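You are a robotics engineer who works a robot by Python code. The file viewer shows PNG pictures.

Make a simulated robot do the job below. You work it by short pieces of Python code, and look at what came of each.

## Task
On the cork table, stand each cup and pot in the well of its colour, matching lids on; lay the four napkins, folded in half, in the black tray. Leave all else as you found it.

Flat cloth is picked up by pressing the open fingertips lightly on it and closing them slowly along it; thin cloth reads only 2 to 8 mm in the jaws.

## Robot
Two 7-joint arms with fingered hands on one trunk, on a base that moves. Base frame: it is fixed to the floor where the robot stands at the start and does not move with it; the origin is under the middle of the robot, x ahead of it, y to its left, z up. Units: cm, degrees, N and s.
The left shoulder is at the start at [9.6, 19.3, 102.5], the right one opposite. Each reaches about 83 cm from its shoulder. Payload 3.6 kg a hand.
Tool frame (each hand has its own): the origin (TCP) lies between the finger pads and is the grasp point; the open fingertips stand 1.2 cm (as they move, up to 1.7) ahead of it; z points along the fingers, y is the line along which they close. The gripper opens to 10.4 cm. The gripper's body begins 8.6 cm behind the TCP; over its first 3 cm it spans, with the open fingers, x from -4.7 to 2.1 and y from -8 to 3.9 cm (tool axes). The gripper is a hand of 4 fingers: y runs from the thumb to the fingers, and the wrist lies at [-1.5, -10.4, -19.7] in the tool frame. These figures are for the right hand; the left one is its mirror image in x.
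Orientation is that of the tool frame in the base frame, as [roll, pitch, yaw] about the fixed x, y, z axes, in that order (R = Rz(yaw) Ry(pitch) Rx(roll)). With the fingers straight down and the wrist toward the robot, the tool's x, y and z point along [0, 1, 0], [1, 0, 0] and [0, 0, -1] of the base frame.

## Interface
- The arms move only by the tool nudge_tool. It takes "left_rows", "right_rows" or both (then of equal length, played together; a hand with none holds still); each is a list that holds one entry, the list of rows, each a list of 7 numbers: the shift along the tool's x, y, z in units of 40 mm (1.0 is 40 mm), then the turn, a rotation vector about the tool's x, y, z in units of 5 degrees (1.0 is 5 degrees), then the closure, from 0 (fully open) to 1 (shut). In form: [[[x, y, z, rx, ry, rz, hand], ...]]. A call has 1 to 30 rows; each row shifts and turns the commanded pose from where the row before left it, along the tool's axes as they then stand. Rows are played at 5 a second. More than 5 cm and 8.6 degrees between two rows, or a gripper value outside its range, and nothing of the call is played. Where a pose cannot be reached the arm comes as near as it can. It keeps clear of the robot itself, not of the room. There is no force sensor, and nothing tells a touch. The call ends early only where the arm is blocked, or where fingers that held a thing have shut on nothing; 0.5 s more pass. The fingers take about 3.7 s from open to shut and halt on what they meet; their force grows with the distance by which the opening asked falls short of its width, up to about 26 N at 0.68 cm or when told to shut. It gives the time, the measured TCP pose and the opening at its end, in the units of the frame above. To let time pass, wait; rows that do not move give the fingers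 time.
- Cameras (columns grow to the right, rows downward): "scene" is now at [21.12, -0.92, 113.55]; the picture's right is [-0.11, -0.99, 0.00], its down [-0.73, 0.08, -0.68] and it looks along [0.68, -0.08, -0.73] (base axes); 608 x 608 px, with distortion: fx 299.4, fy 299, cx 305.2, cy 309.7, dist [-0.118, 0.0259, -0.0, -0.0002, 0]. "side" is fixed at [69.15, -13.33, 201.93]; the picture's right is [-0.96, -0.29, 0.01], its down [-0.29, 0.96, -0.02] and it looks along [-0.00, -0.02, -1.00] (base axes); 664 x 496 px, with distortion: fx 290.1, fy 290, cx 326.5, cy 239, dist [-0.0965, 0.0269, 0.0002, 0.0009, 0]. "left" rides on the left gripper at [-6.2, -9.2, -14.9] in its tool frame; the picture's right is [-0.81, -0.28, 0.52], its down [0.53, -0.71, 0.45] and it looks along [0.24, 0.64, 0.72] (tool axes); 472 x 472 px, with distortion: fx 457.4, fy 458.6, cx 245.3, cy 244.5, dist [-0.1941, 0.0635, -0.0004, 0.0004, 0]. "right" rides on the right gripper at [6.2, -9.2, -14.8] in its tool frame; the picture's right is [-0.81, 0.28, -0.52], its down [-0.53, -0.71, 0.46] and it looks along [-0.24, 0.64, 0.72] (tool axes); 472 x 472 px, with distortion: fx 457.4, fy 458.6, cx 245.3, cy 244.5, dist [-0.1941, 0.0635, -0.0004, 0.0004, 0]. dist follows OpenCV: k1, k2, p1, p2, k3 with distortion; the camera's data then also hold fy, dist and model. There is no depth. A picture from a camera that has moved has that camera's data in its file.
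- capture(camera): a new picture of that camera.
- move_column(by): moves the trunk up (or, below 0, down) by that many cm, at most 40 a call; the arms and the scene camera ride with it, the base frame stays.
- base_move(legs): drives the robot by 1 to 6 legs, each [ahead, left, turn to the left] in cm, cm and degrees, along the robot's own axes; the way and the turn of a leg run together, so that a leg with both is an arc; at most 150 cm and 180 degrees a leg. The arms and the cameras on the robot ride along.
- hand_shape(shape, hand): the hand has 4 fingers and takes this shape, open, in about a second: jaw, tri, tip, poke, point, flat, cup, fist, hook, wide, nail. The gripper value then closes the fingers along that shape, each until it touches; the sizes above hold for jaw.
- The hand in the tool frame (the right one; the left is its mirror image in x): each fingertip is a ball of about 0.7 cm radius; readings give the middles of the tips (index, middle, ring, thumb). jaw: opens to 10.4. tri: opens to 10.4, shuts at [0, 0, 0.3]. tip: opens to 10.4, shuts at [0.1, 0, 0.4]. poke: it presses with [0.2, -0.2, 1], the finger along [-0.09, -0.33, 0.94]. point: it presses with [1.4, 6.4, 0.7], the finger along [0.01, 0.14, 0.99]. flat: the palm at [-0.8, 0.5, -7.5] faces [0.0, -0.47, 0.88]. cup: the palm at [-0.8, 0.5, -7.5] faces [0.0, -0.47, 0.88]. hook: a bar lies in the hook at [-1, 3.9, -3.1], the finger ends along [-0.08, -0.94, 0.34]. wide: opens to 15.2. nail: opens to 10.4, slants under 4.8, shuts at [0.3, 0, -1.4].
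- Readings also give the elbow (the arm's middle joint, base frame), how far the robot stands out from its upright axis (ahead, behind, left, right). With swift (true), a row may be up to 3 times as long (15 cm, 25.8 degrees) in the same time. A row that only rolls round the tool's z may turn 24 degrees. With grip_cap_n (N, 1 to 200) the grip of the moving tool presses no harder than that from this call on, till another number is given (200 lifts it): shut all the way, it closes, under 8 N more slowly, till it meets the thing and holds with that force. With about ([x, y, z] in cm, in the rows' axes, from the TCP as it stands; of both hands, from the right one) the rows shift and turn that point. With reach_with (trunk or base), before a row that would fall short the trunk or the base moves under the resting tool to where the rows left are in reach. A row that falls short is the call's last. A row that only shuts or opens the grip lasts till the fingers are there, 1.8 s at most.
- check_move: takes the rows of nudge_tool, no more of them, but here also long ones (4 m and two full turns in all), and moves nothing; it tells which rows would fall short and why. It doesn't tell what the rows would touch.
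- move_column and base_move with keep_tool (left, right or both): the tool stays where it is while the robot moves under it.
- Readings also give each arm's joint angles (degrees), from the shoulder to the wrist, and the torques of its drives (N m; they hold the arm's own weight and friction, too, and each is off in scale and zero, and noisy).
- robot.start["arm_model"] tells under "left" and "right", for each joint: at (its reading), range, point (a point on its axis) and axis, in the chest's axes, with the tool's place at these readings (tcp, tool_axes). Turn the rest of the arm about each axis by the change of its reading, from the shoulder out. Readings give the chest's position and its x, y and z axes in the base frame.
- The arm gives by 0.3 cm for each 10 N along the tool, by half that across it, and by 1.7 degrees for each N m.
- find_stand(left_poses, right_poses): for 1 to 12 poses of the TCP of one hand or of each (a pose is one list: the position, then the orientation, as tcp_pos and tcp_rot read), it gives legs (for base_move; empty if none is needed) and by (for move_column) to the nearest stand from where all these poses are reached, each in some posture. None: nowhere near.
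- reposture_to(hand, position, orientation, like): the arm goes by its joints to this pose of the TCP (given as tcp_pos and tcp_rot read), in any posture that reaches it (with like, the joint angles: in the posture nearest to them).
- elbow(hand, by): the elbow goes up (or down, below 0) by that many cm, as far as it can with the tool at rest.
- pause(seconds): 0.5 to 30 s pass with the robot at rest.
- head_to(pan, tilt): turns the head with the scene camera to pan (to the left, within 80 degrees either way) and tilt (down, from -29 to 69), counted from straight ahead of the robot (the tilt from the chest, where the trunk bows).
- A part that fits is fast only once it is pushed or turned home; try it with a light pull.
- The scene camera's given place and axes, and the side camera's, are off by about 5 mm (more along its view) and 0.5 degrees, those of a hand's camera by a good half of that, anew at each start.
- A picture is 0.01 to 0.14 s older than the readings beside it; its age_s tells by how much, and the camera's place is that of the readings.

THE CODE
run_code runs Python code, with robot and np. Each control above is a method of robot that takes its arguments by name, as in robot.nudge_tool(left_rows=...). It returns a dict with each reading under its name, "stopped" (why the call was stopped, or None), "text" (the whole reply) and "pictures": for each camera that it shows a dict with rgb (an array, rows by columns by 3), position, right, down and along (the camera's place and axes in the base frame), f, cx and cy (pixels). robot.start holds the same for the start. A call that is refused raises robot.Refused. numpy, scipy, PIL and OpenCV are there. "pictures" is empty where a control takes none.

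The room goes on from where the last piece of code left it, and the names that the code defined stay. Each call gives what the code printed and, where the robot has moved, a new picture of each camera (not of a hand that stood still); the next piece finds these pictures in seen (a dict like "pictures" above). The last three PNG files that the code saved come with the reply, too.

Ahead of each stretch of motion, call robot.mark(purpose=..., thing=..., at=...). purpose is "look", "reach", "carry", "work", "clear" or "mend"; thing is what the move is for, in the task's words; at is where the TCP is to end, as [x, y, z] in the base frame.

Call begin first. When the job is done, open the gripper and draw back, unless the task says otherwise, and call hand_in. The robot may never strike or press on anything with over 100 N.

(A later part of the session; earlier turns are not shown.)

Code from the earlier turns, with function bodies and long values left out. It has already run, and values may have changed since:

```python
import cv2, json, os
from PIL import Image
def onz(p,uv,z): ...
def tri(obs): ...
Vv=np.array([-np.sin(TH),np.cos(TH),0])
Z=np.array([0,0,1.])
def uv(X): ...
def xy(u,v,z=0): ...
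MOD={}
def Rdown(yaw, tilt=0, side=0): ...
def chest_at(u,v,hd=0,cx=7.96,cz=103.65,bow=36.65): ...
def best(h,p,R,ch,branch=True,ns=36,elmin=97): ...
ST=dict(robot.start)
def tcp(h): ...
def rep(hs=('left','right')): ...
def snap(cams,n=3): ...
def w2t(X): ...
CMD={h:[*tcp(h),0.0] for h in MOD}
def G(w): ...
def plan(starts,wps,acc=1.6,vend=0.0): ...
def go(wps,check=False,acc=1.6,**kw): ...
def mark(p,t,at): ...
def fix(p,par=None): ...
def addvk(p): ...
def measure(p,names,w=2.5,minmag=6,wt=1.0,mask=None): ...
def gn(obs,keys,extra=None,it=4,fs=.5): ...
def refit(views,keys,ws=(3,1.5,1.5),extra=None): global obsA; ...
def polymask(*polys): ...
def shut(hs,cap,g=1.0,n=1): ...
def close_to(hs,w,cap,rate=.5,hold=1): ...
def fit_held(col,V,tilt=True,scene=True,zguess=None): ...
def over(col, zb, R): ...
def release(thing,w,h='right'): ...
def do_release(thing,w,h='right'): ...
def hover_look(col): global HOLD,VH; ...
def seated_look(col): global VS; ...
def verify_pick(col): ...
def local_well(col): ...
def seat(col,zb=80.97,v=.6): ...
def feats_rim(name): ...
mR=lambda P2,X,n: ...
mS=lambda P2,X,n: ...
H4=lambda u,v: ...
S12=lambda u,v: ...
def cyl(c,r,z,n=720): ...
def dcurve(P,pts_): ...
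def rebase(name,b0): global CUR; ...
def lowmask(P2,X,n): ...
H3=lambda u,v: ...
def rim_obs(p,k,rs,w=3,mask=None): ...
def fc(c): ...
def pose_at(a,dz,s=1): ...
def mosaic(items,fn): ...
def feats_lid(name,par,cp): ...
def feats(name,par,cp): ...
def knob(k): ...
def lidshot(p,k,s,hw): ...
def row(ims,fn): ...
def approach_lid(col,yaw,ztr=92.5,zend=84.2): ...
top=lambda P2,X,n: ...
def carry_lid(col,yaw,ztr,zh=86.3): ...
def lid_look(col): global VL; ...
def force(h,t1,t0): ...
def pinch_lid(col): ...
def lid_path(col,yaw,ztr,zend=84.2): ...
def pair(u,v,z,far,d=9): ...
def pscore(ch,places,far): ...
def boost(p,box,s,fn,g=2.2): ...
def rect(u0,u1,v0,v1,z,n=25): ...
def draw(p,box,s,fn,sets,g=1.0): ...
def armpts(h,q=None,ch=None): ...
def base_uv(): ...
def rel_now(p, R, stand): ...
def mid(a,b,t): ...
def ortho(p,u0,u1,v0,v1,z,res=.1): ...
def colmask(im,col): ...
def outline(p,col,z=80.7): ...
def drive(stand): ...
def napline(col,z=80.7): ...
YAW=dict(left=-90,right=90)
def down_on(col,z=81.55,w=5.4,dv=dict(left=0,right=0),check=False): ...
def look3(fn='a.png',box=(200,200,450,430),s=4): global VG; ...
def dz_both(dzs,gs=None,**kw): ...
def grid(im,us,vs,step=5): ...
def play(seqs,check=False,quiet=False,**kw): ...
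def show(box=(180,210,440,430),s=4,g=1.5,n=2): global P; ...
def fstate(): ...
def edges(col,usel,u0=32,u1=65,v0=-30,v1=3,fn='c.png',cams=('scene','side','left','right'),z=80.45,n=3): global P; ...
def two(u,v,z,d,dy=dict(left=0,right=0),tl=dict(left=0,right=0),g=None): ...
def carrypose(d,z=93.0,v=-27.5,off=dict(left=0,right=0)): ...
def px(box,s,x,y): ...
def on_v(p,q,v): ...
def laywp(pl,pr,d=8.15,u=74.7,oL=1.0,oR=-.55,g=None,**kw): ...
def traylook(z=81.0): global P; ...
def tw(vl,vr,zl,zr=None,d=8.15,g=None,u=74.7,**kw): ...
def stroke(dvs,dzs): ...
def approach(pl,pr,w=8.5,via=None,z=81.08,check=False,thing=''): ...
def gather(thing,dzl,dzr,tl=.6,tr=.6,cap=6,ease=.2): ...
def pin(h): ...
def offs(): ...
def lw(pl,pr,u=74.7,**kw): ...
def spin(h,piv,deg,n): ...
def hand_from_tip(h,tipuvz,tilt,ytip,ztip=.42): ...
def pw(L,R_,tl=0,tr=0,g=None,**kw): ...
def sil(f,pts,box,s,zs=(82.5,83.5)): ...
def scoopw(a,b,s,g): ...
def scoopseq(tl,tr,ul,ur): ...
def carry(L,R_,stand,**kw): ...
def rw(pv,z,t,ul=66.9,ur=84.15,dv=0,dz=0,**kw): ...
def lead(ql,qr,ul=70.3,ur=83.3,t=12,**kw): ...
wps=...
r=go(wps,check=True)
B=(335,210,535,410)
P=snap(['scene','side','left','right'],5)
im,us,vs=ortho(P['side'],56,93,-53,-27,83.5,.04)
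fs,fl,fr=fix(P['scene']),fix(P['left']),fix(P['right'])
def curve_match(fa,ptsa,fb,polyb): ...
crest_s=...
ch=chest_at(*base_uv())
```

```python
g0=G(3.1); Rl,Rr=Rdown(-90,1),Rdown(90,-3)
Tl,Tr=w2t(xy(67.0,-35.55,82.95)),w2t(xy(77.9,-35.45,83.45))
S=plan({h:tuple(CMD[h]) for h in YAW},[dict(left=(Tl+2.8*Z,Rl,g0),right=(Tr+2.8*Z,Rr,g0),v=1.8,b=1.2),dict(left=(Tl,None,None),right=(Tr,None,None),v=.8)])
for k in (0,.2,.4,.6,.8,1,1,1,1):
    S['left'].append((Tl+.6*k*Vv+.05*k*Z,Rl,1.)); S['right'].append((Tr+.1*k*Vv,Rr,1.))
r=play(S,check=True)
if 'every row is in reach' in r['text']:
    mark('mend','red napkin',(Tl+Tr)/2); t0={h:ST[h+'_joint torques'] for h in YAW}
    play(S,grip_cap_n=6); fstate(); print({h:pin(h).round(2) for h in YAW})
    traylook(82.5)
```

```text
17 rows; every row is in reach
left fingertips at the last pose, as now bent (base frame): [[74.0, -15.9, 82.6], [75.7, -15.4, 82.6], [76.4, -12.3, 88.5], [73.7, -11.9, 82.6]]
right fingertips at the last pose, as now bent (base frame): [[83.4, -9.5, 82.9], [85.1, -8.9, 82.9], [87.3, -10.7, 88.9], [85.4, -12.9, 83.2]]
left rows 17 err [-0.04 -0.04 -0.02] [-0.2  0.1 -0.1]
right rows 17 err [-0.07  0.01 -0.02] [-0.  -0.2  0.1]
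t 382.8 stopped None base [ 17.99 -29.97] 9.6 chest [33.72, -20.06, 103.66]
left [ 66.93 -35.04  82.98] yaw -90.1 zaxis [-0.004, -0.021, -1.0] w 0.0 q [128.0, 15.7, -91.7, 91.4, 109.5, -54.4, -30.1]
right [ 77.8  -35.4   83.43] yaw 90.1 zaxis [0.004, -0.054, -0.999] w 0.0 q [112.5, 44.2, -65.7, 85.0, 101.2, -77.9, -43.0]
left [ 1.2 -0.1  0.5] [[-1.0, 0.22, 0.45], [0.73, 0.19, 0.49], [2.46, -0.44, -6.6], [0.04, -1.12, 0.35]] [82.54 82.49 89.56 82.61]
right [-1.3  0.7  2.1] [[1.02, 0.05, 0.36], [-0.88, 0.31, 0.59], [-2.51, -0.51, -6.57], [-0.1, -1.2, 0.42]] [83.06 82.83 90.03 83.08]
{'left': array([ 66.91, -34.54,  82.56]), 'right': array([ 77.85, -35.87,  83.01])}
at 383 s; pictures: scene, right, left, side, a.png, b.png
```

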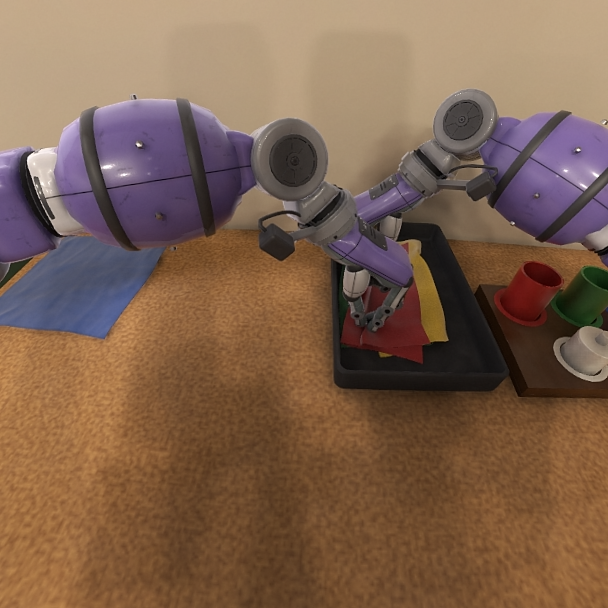

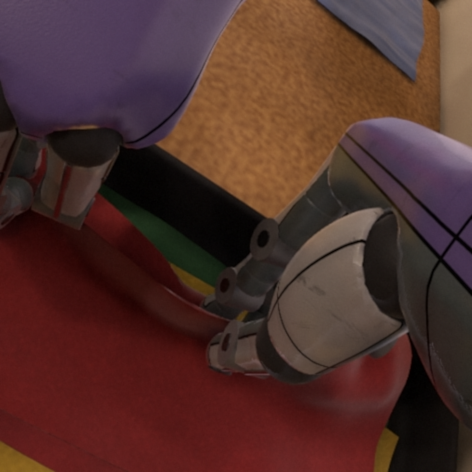

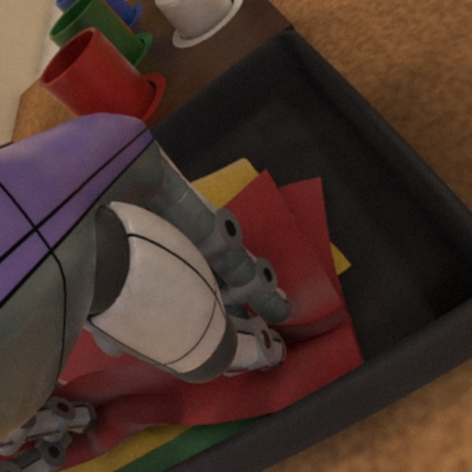

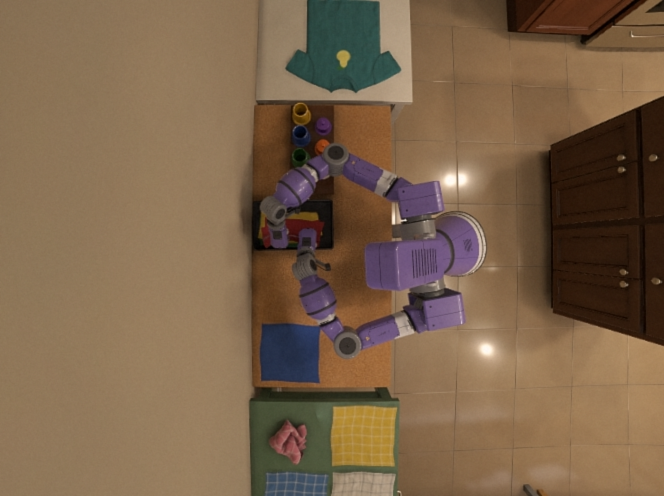

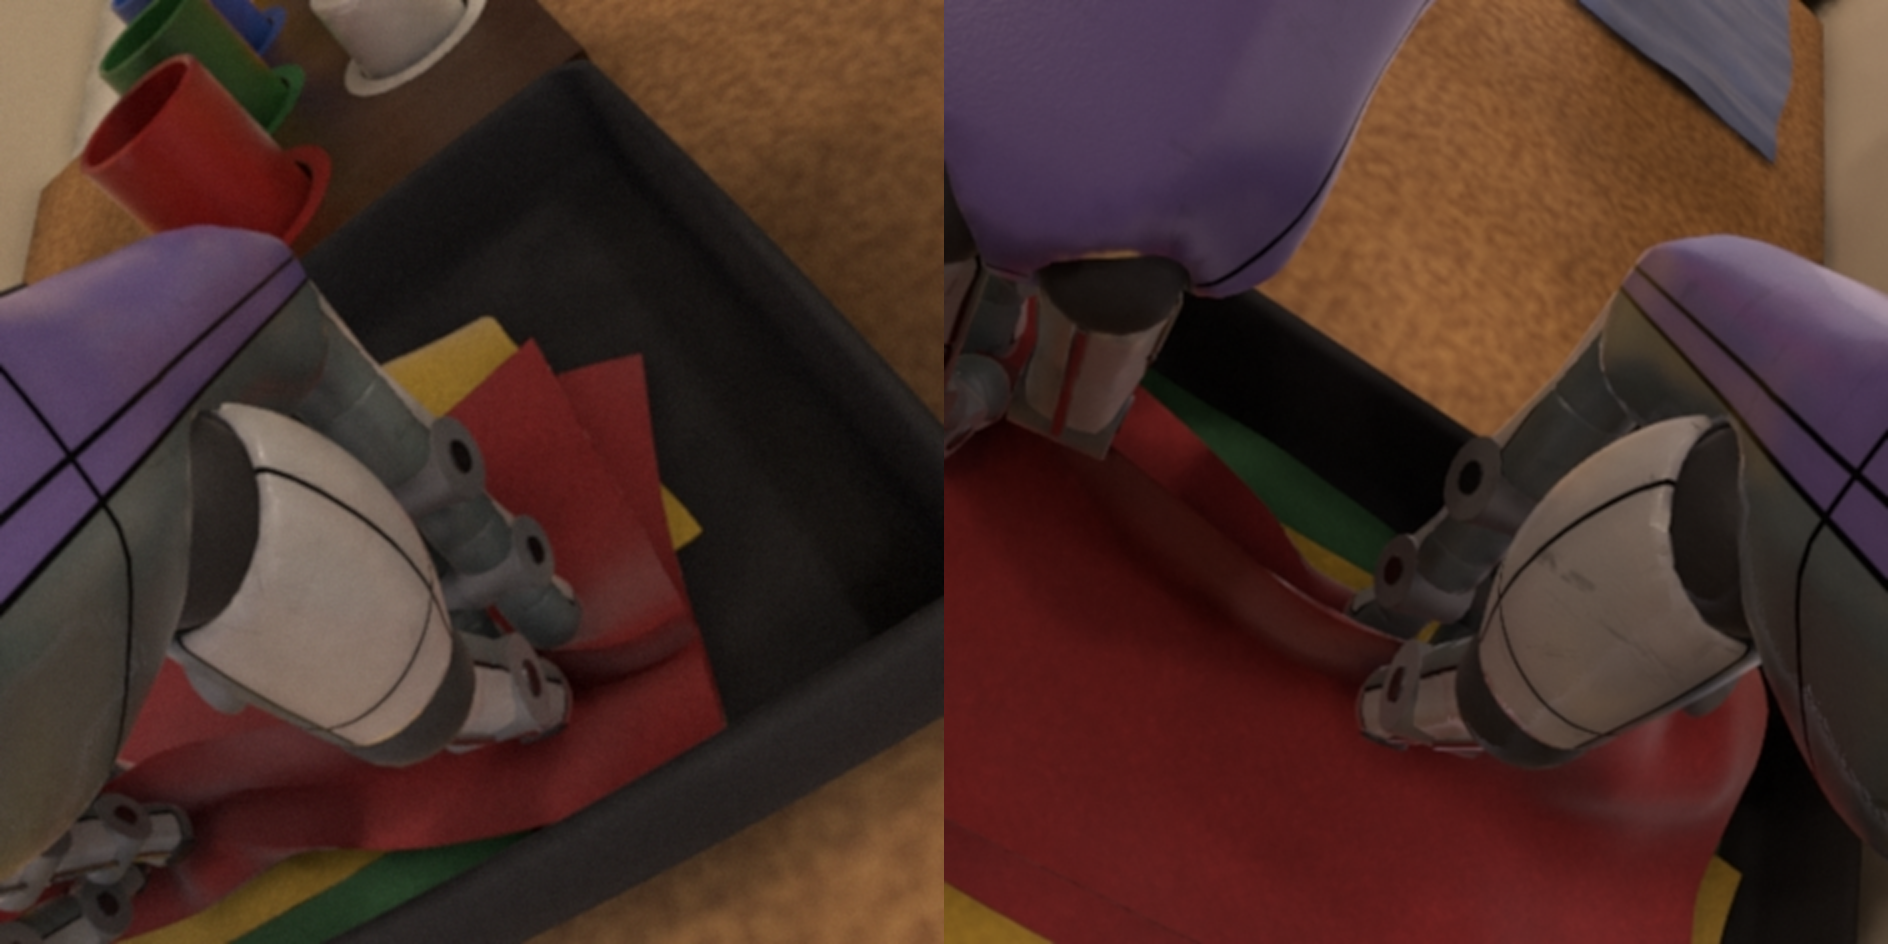

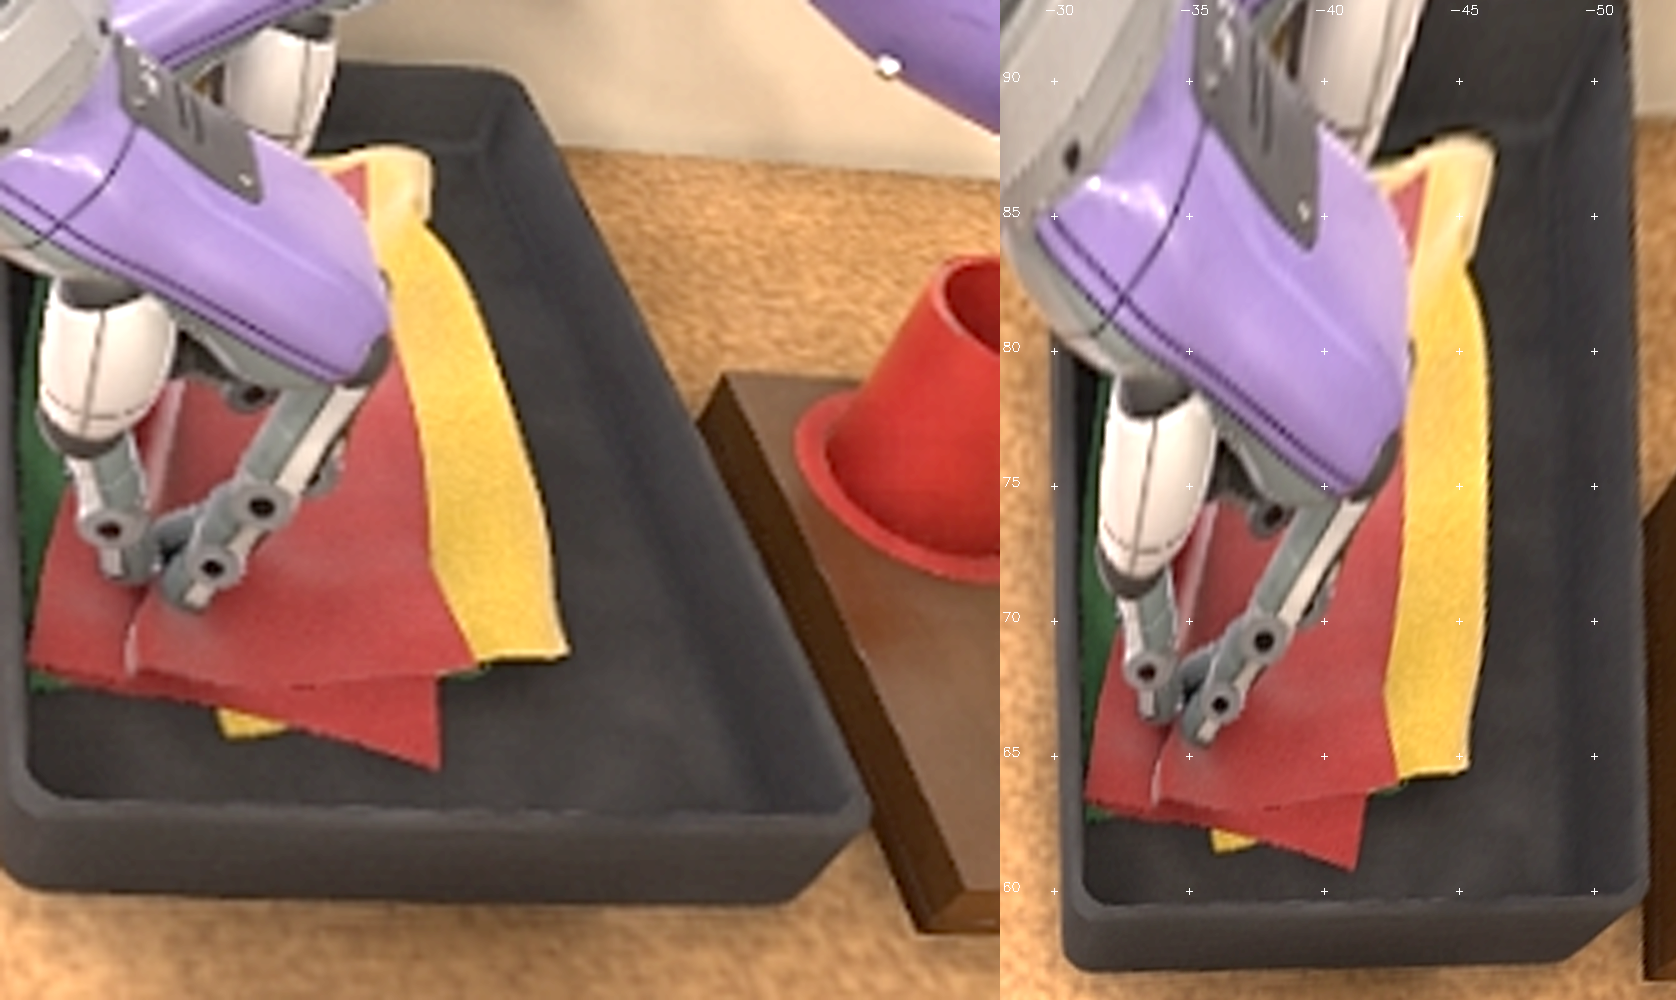

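```python
OFF={h:np.linalg.solve(tcp(h)[1],w2t(xy(*pin(h)))-tcp(h)[0]) for h in YAW}
wps=[pw((66.95,-36.3,87.0),(77.85,-37.0,87.3),v=1.0)]
mark('mend','red napkin',(wps[-1]['left'][0]+wps[-1]['right'][0])/2)
go(wps,grip_cap_n=6); print({h:ST[h+'_fingertips'] for h in YAW})
traylook(82.5)
```

```text
left rows 5 err [-0.04 -0.05 -0.04] [-0.3  0.2  0. ]
right rows 5 err [-0.05 -0.    0.  ] [-0.2  0.3  0.1]
{'left': [[-1.0, 0.22, 0.45], [0.73, 0.19, 0.49], [2.46, -0.44, -6.6], [0.04, -1.12, 0.35]], 'right': [[1.02, 0.05, 0.36], [-0.88, 0.31, 0.59], [-2.51, -0.51, -6.57], [-0.1, -1.2, 0.42]]}
at 384 s; pictures: scene, right, left, side, a.png, b.png
```

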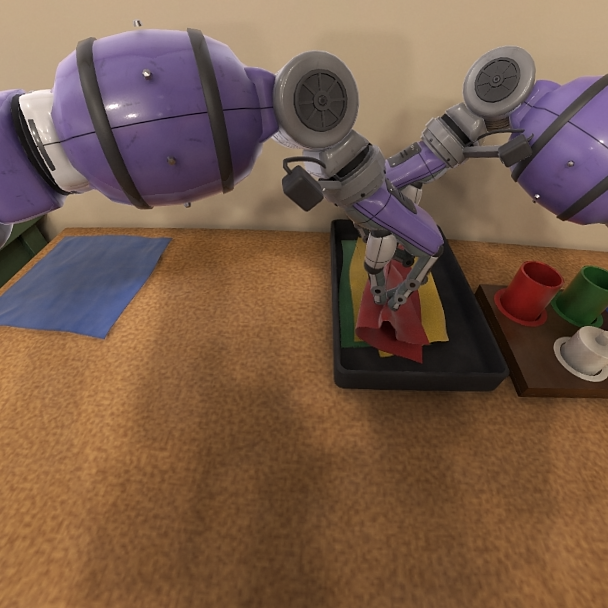

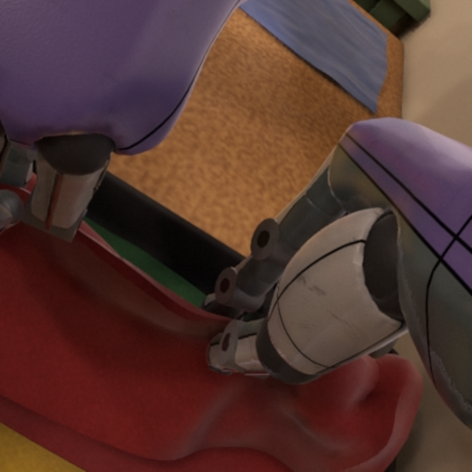

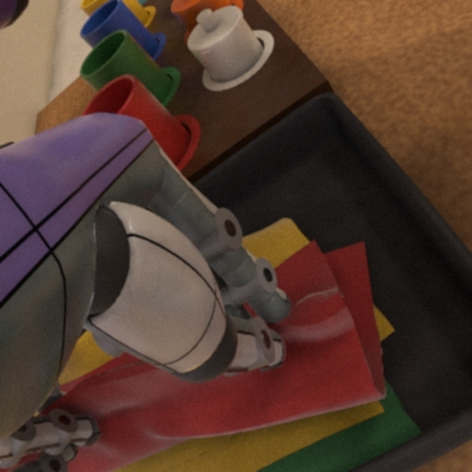

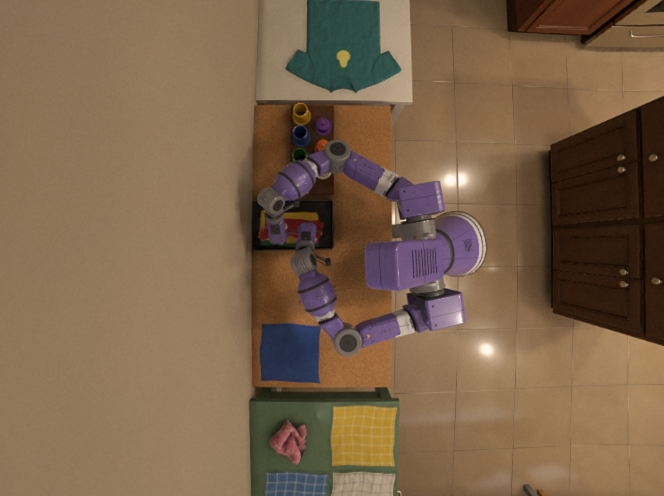

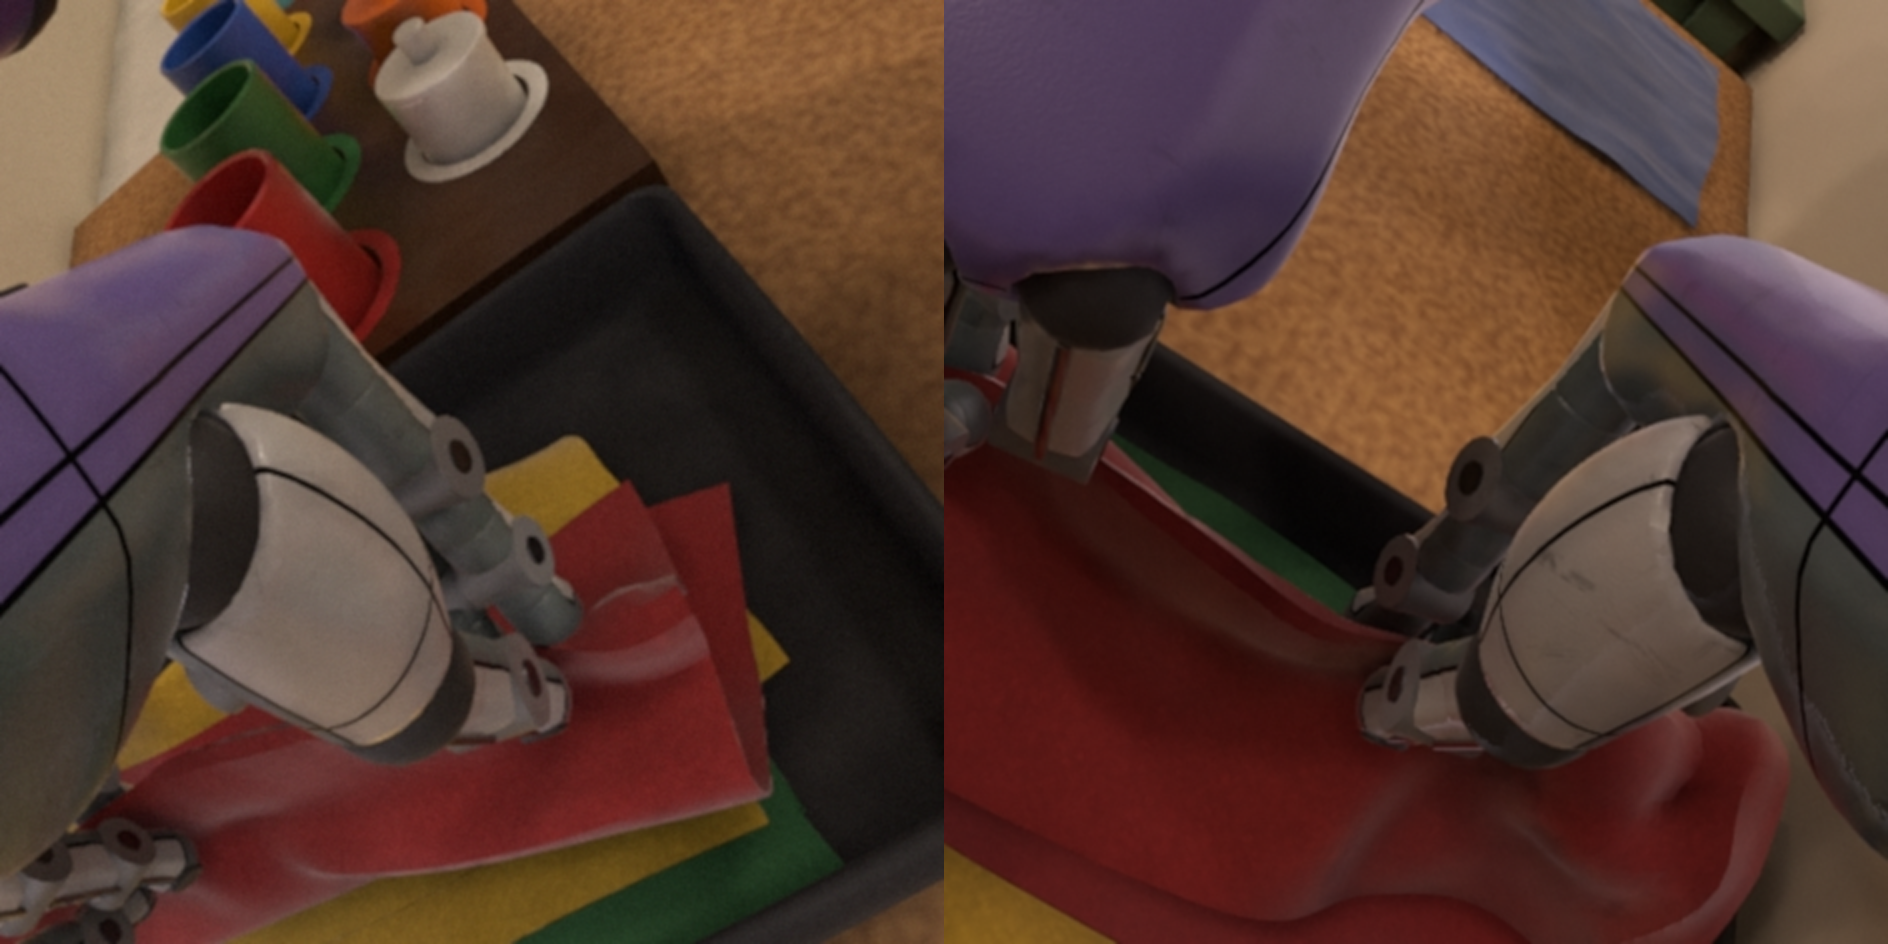

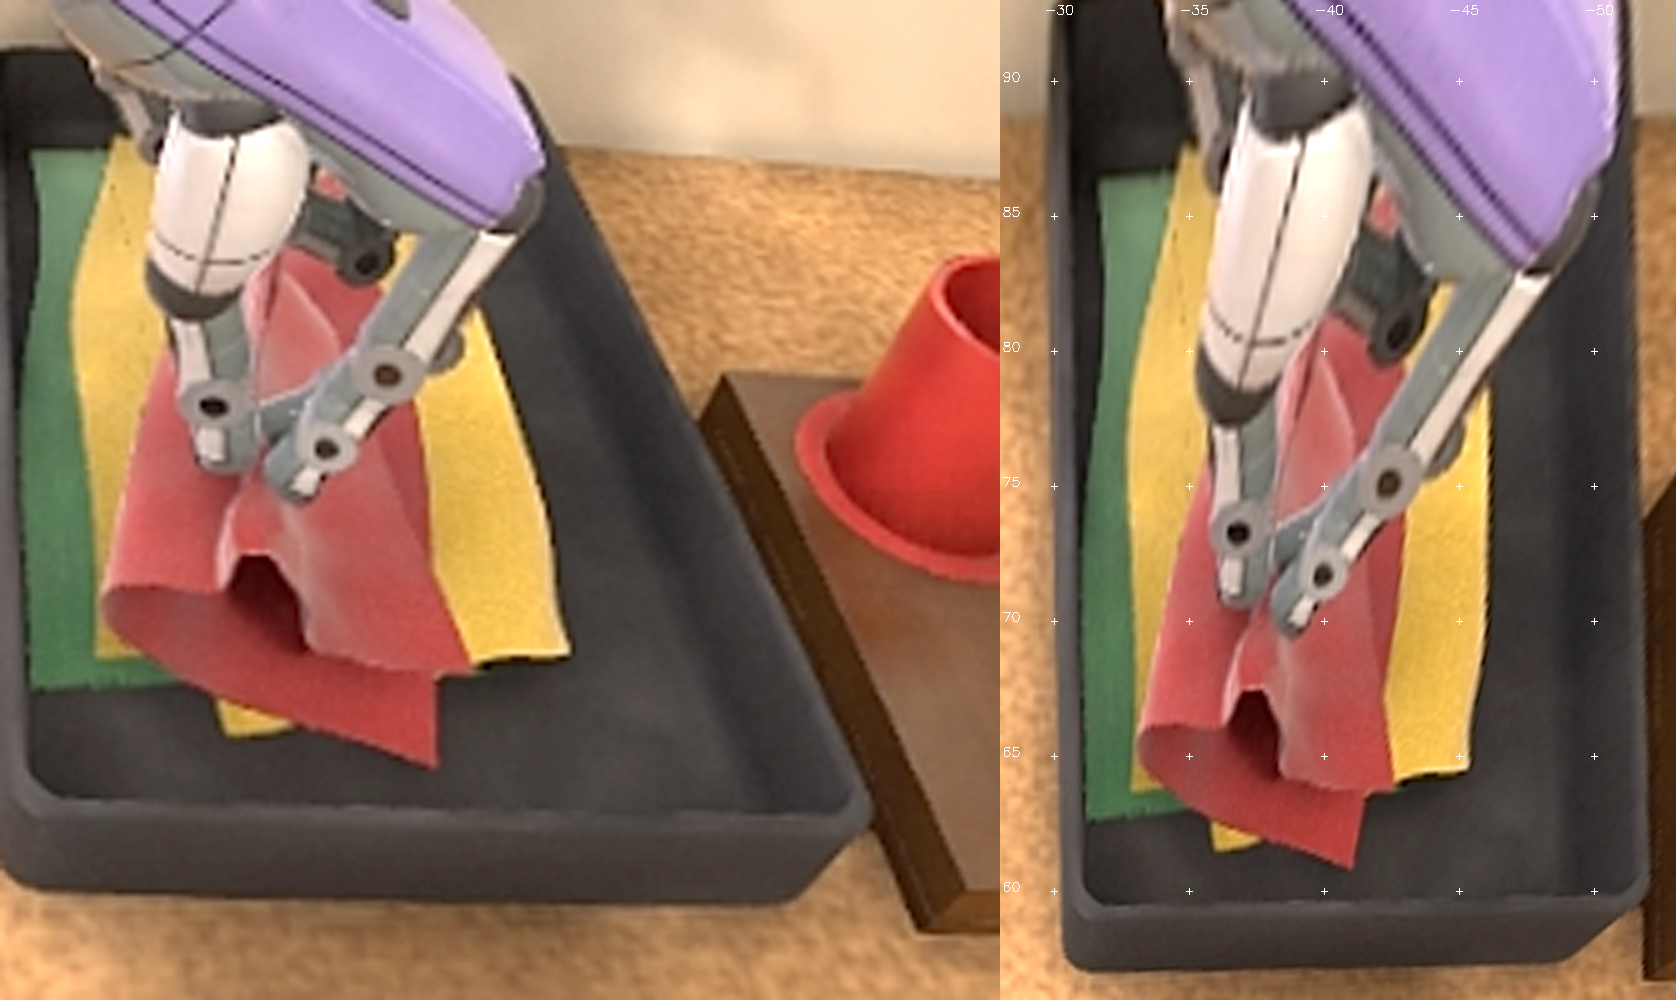

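```python
def rw2(pv,z,ul=66.9,ur=77.8,t=0,**kw): return pw((ul,pv,z),(ur,pv,z),tl=t,tr=-t*.5,**kw)
wps=[rw2(-39.2,93,v=1.6,b=2),rw2(-38.5,98.3,v=1.8,b=2),rw2(-25.5,98.0,v=2.0,b=2),rw2(-21.0,94.2,v=1.6,b=1.5),rw2(-17.0,91.2,v=1.6,b=1.5),rw2(-13.6,87.3,t=5,v=1.6,b=1.5),rw2(-11.0,82.8,t=10,v=1.3)]
r=go(wps,check=True)
if 'every row is in reach' in r['text']:
    mark('mend','red napkin',(wps[-1]['left'][0]+wps[-1]['right'][0])/2)
    go(wps,grip_cap_n=6); rep(['left','right']); print({h:ST[h+'_fingertips'] for h in YAW})
    show(box=(190,200,450,420))
```

```text
29 rows; every row is in reach
left fingertips at the last pose, as now bent (base frame): [[66.5, 8.0, 82.9], [68.1, 8.6, 82.8], [69.3, 10.9, 89.7], [67.0, 9.6, 82.7]]
right fingertips at the last pose, as now bent (base frame): [[76.4, 12.6, 82.8], [78.1, 13.3, 82.7], [79.7, 13.6, 89.8], [77.7, 11.6, 82.9]]
left rows 29 err [-0.07 -0.06  0.03] [ 0.2  0.1 -0.1]
right rows 29 err [-0.12 -0.    0.06] [0.3 0.2 0.1]
t 390.7 stopped None base [ 17.99 -29.97] 9.6 chest [33.72, -20.07, 103.65]
left [ 66.86 -11.5   83.31] yaw -90.1 zaxis [-0.0, -0.17, -0.985] w 0.0 q [118.2, 50.0, -80.6, 93.7, 125.5, -68.7, -63.4]
right [ 77.65 -10.52  83.26] yaw 90.1 zaxis [-0.002, -0.082, -0.997] w 0.0 q [121.0, 4.6, -75.0, 55.4, 94.1, -71.1, -33.0]
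{'left': [[-1.0, 0.22, 0.45], [0.73, 0.19, 0.49], [2.46, -0.44, -6.6], [0.04, -1.12, 0.35]], 'right': [[1.02, 0.05, 0.36], [-0.88, 0.31, 0.59], [-2.51, -0.51, -6.57], [-0.1, -1.2, 0.42]]}
at 391 s; pictures: scene, right, left, side, a.png, b.png
```

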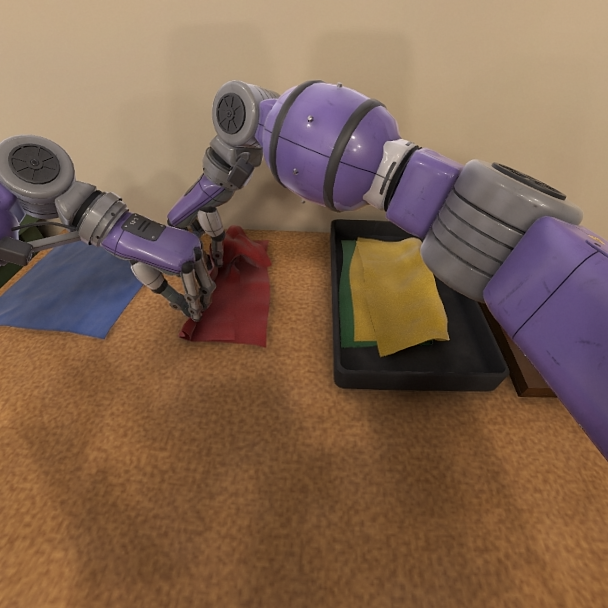

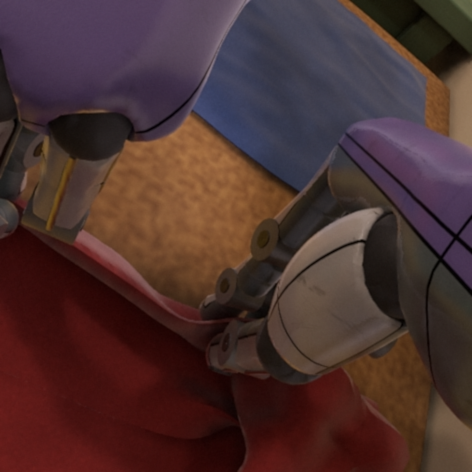

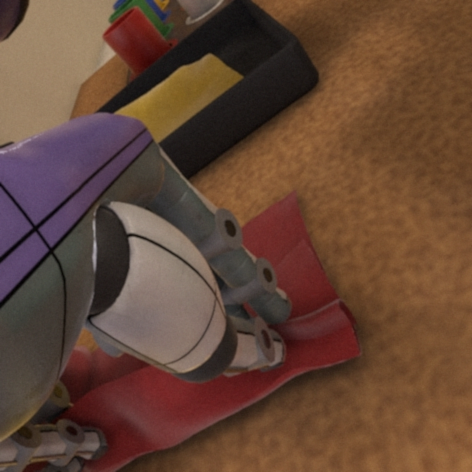

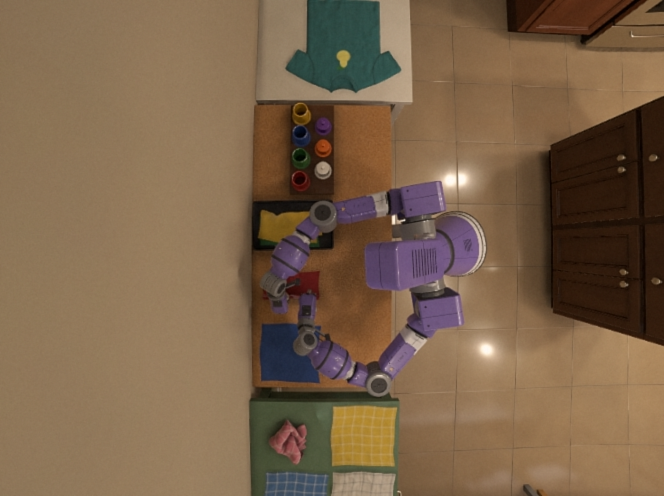

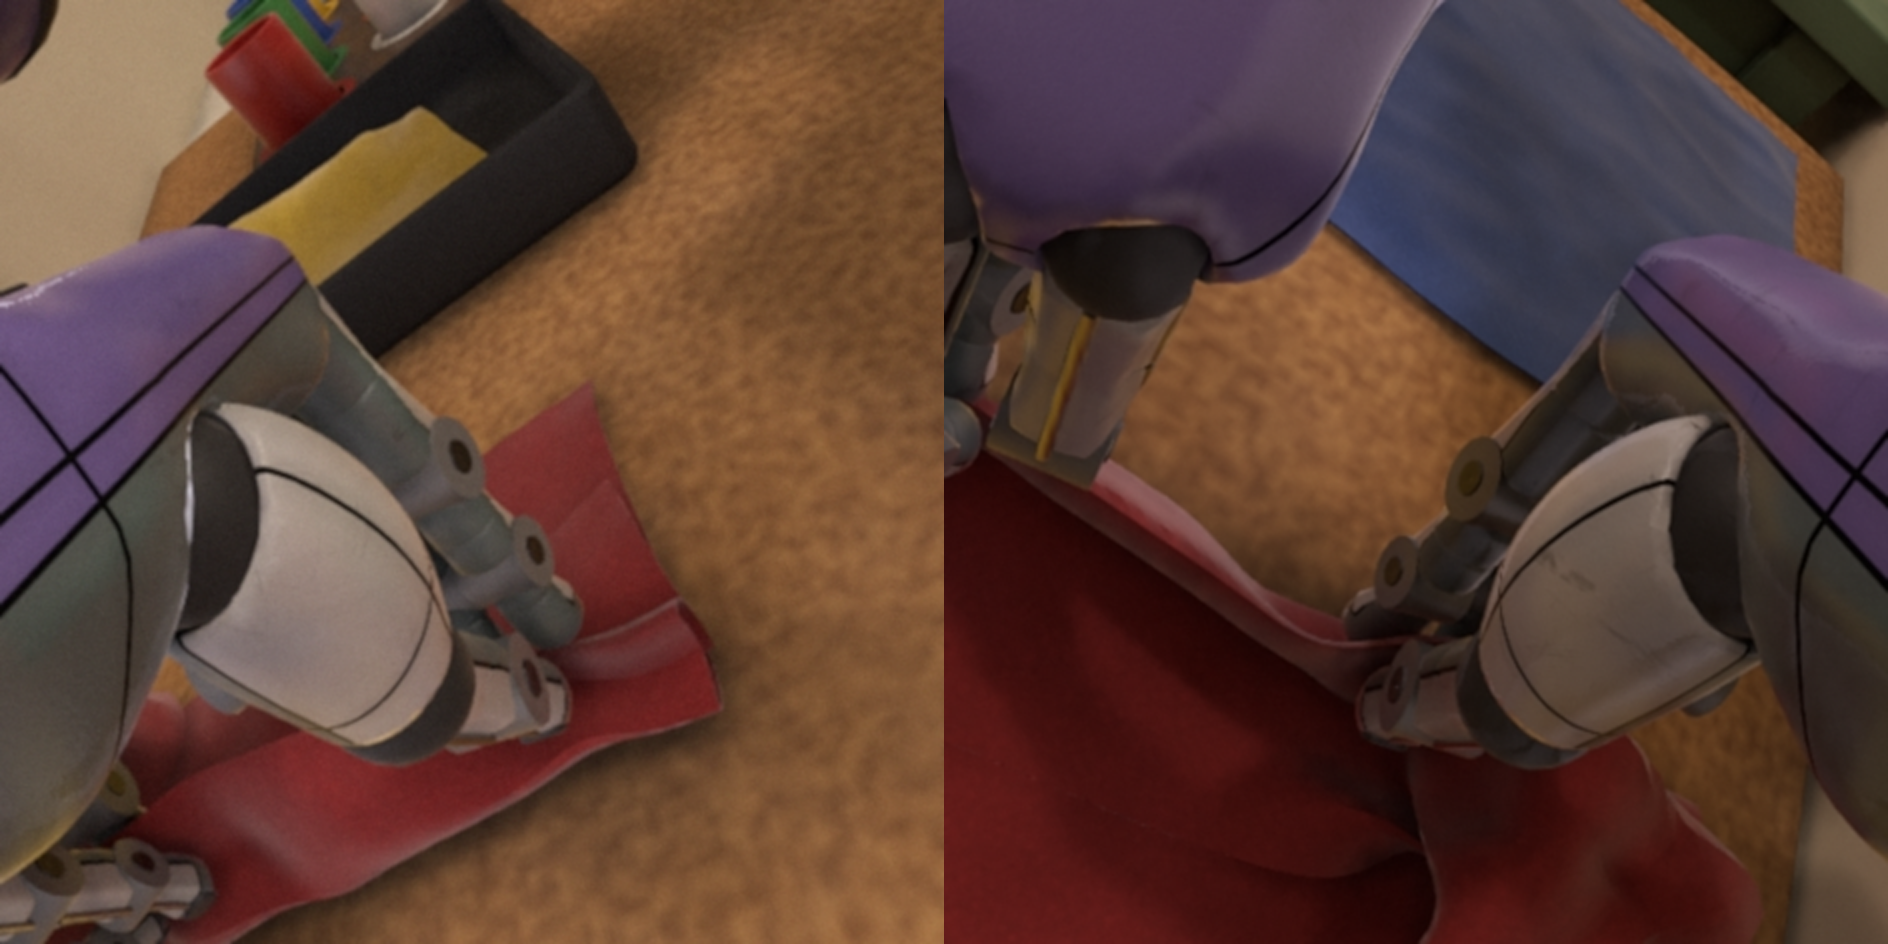

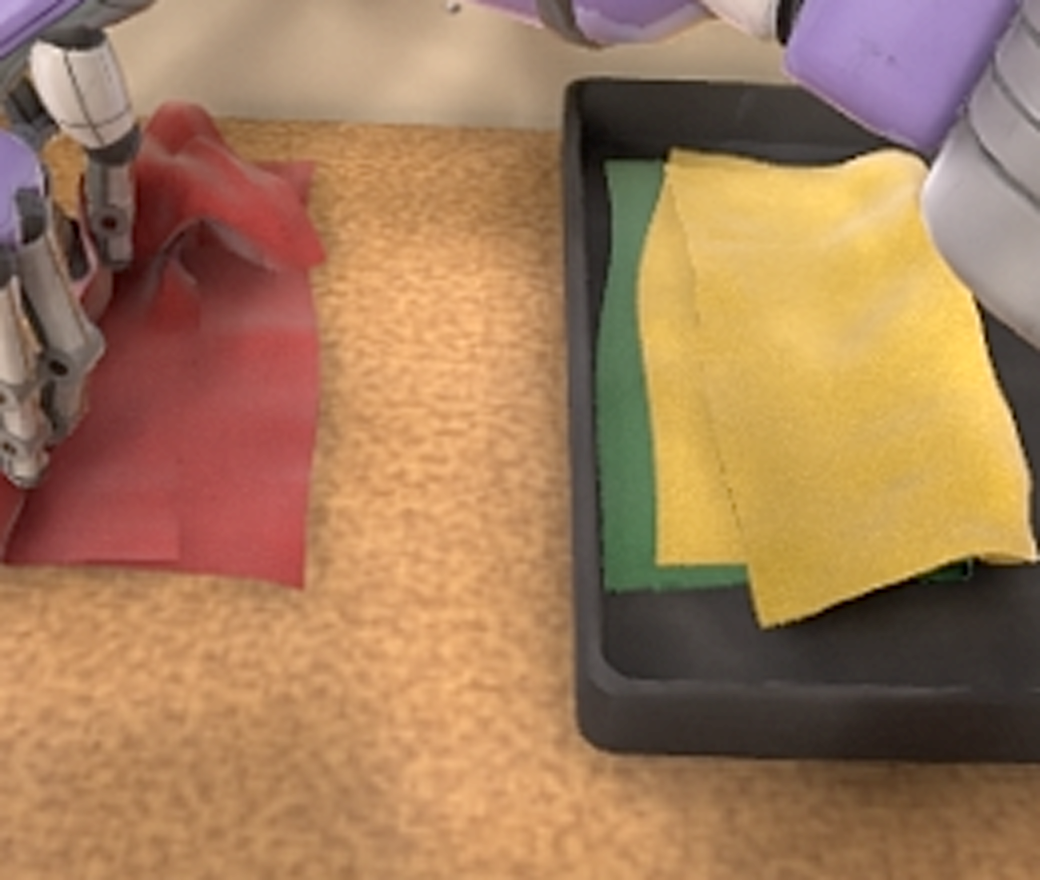

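```python
P=snap(['scene','side'],5); ims=[]
for c,z in (('scene',80.4),('side',81)):
    im,us,vs=ortho(P[c],58,93,-30,-4,z,.035); ims.append(grid((255*np.clip(im/255*1.9,0,1)**.85).astype(np.uint8),us,vs))
Image.fromarray(np.hstack(ims)).save('c.png'); boost(P['scene'],(170,215,290,355),8,'b.png',2.0)
```

```text
at 391 s; pictures: c.png, b.png
```

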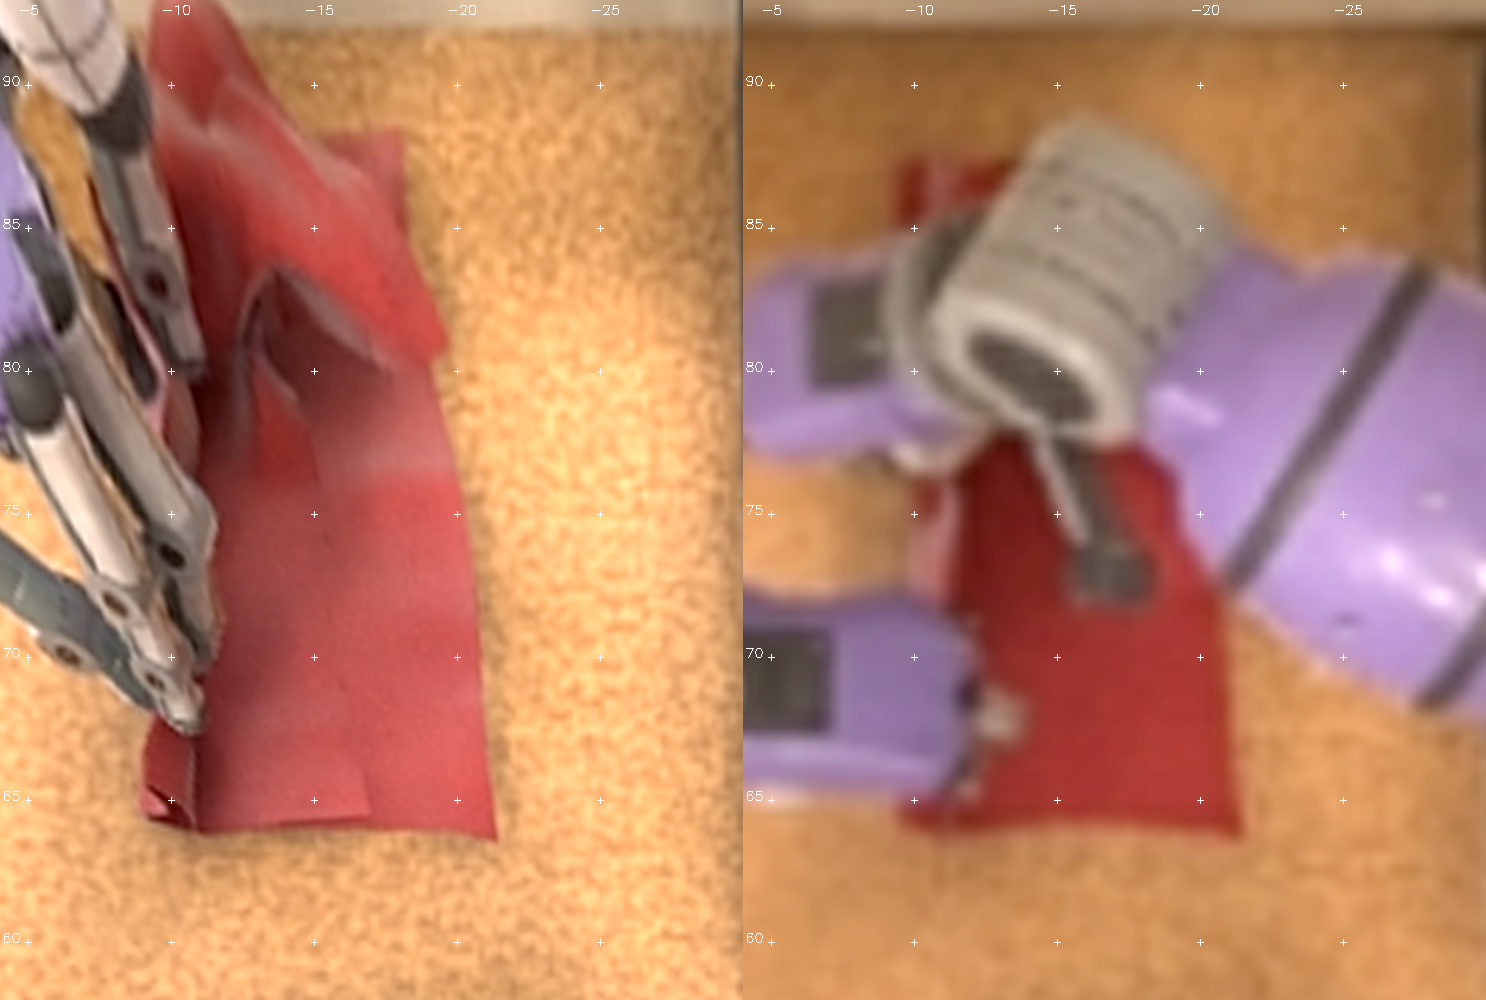

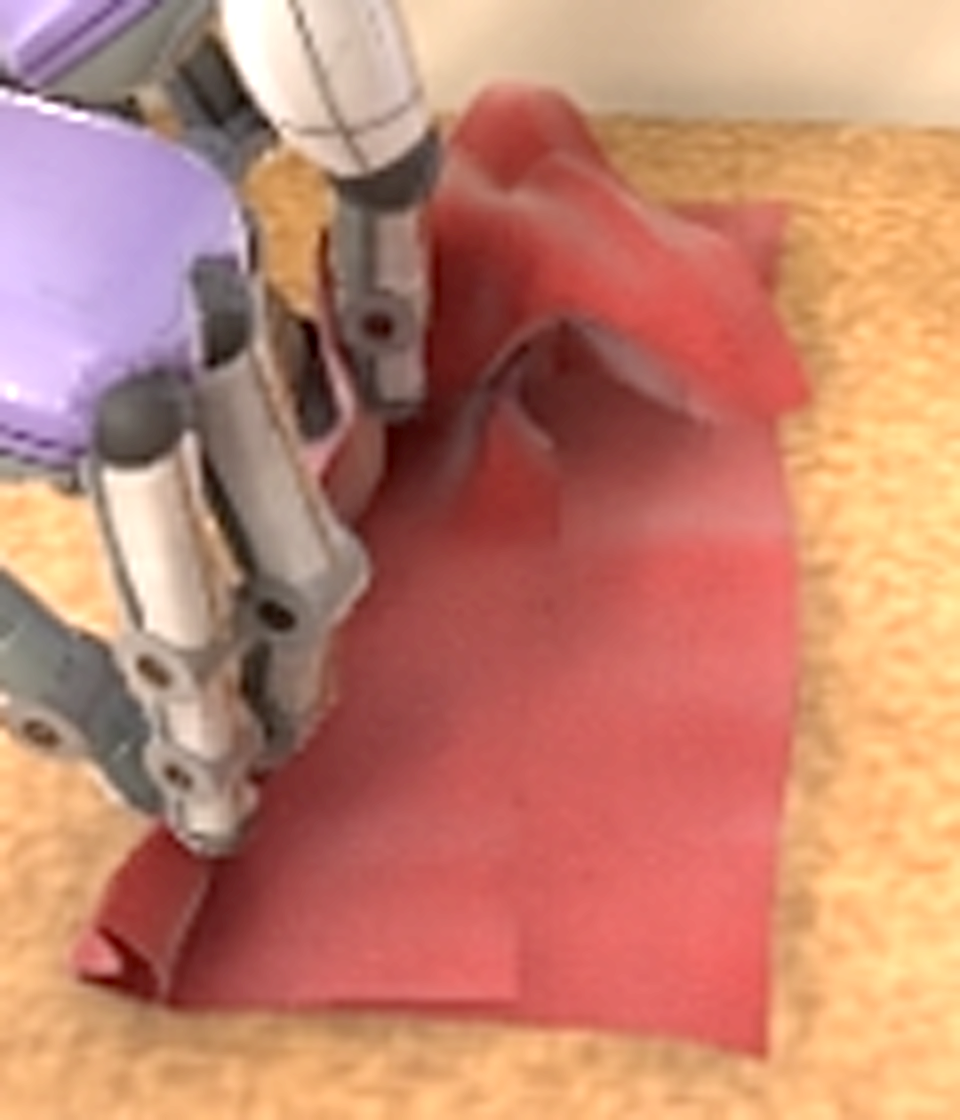

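```python
wps=[pw((66.7,-6.8,82.6),(77.2,-5.6,83.2),tl=10,tr=0,v=1.1)]
r=go(wps,check=True)
if 'every row is in reach' in r['text']:
    mark('mend','red napkin',(wps[-1]['left'][0]+wps[-1]['right'][0])/2)
    go(wps,grip_cap_n=6); rep(['left','right'])
    P=snap(['scene','side'],5); ims=[]
    for c,z in (('scene',80.4),('side',81)):
        im,us,vs=ortho(P[c],58,93,-27,-1,z,.035); ims.append(grid((255*np.clip(im/255*1.9,0,1)**.85).astype(np.uint8),us,vs))
    Image.fromarray(np.hstack(ims)).save('c.png'); boost(P['scene'],(160,215,290,355),8,'b.png',2.0)
```

```text
6 rows; every row is in reach
left fingertips at the last pose, as now bent (base frame): [[65.1, 12.0, 82.7], [66.7, 12.6, 82.6], [67.9, 14.8, 89.5], [65.6, 13.6, 82.5]]
right fingertips at the last pose, as now bent (base frame): [[74.2, 17.5, 83.2], [76.0, 18.3, 83.1], [77.8, 18.0, 90.2], [75.6, 16.6, 83.2]]
left rows 6 err [ 0.03 -0.1  -0.  ] [ 0.2  0.1 -0.1]
right rows 6 err [-0.11  0.05  0.04] [0.  0.2 0. ]
t 392.6 stopped None base [ 17.99 -29.97] 9.6 chest [33.74, -20.05, 103.59]
left [66.76 -7.33 83.08] yaw -90.1 zaxis [-0.0, -0.17, -0.985] w 0.0 q [116.9, 53.3, -78.8, 90.3, 127.0, -73.4, -68.7]
right [77.06 -5.11 83.69] yaw 90.0 zaxis [-0.003, 0.002, -1.0] w 0.0 q [122.3, -2.6, -76.8, 46.9, 98.2, -65.6, -35.3]
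at 393 s; pictures: scene, right, left, side, c.png, b.png
```

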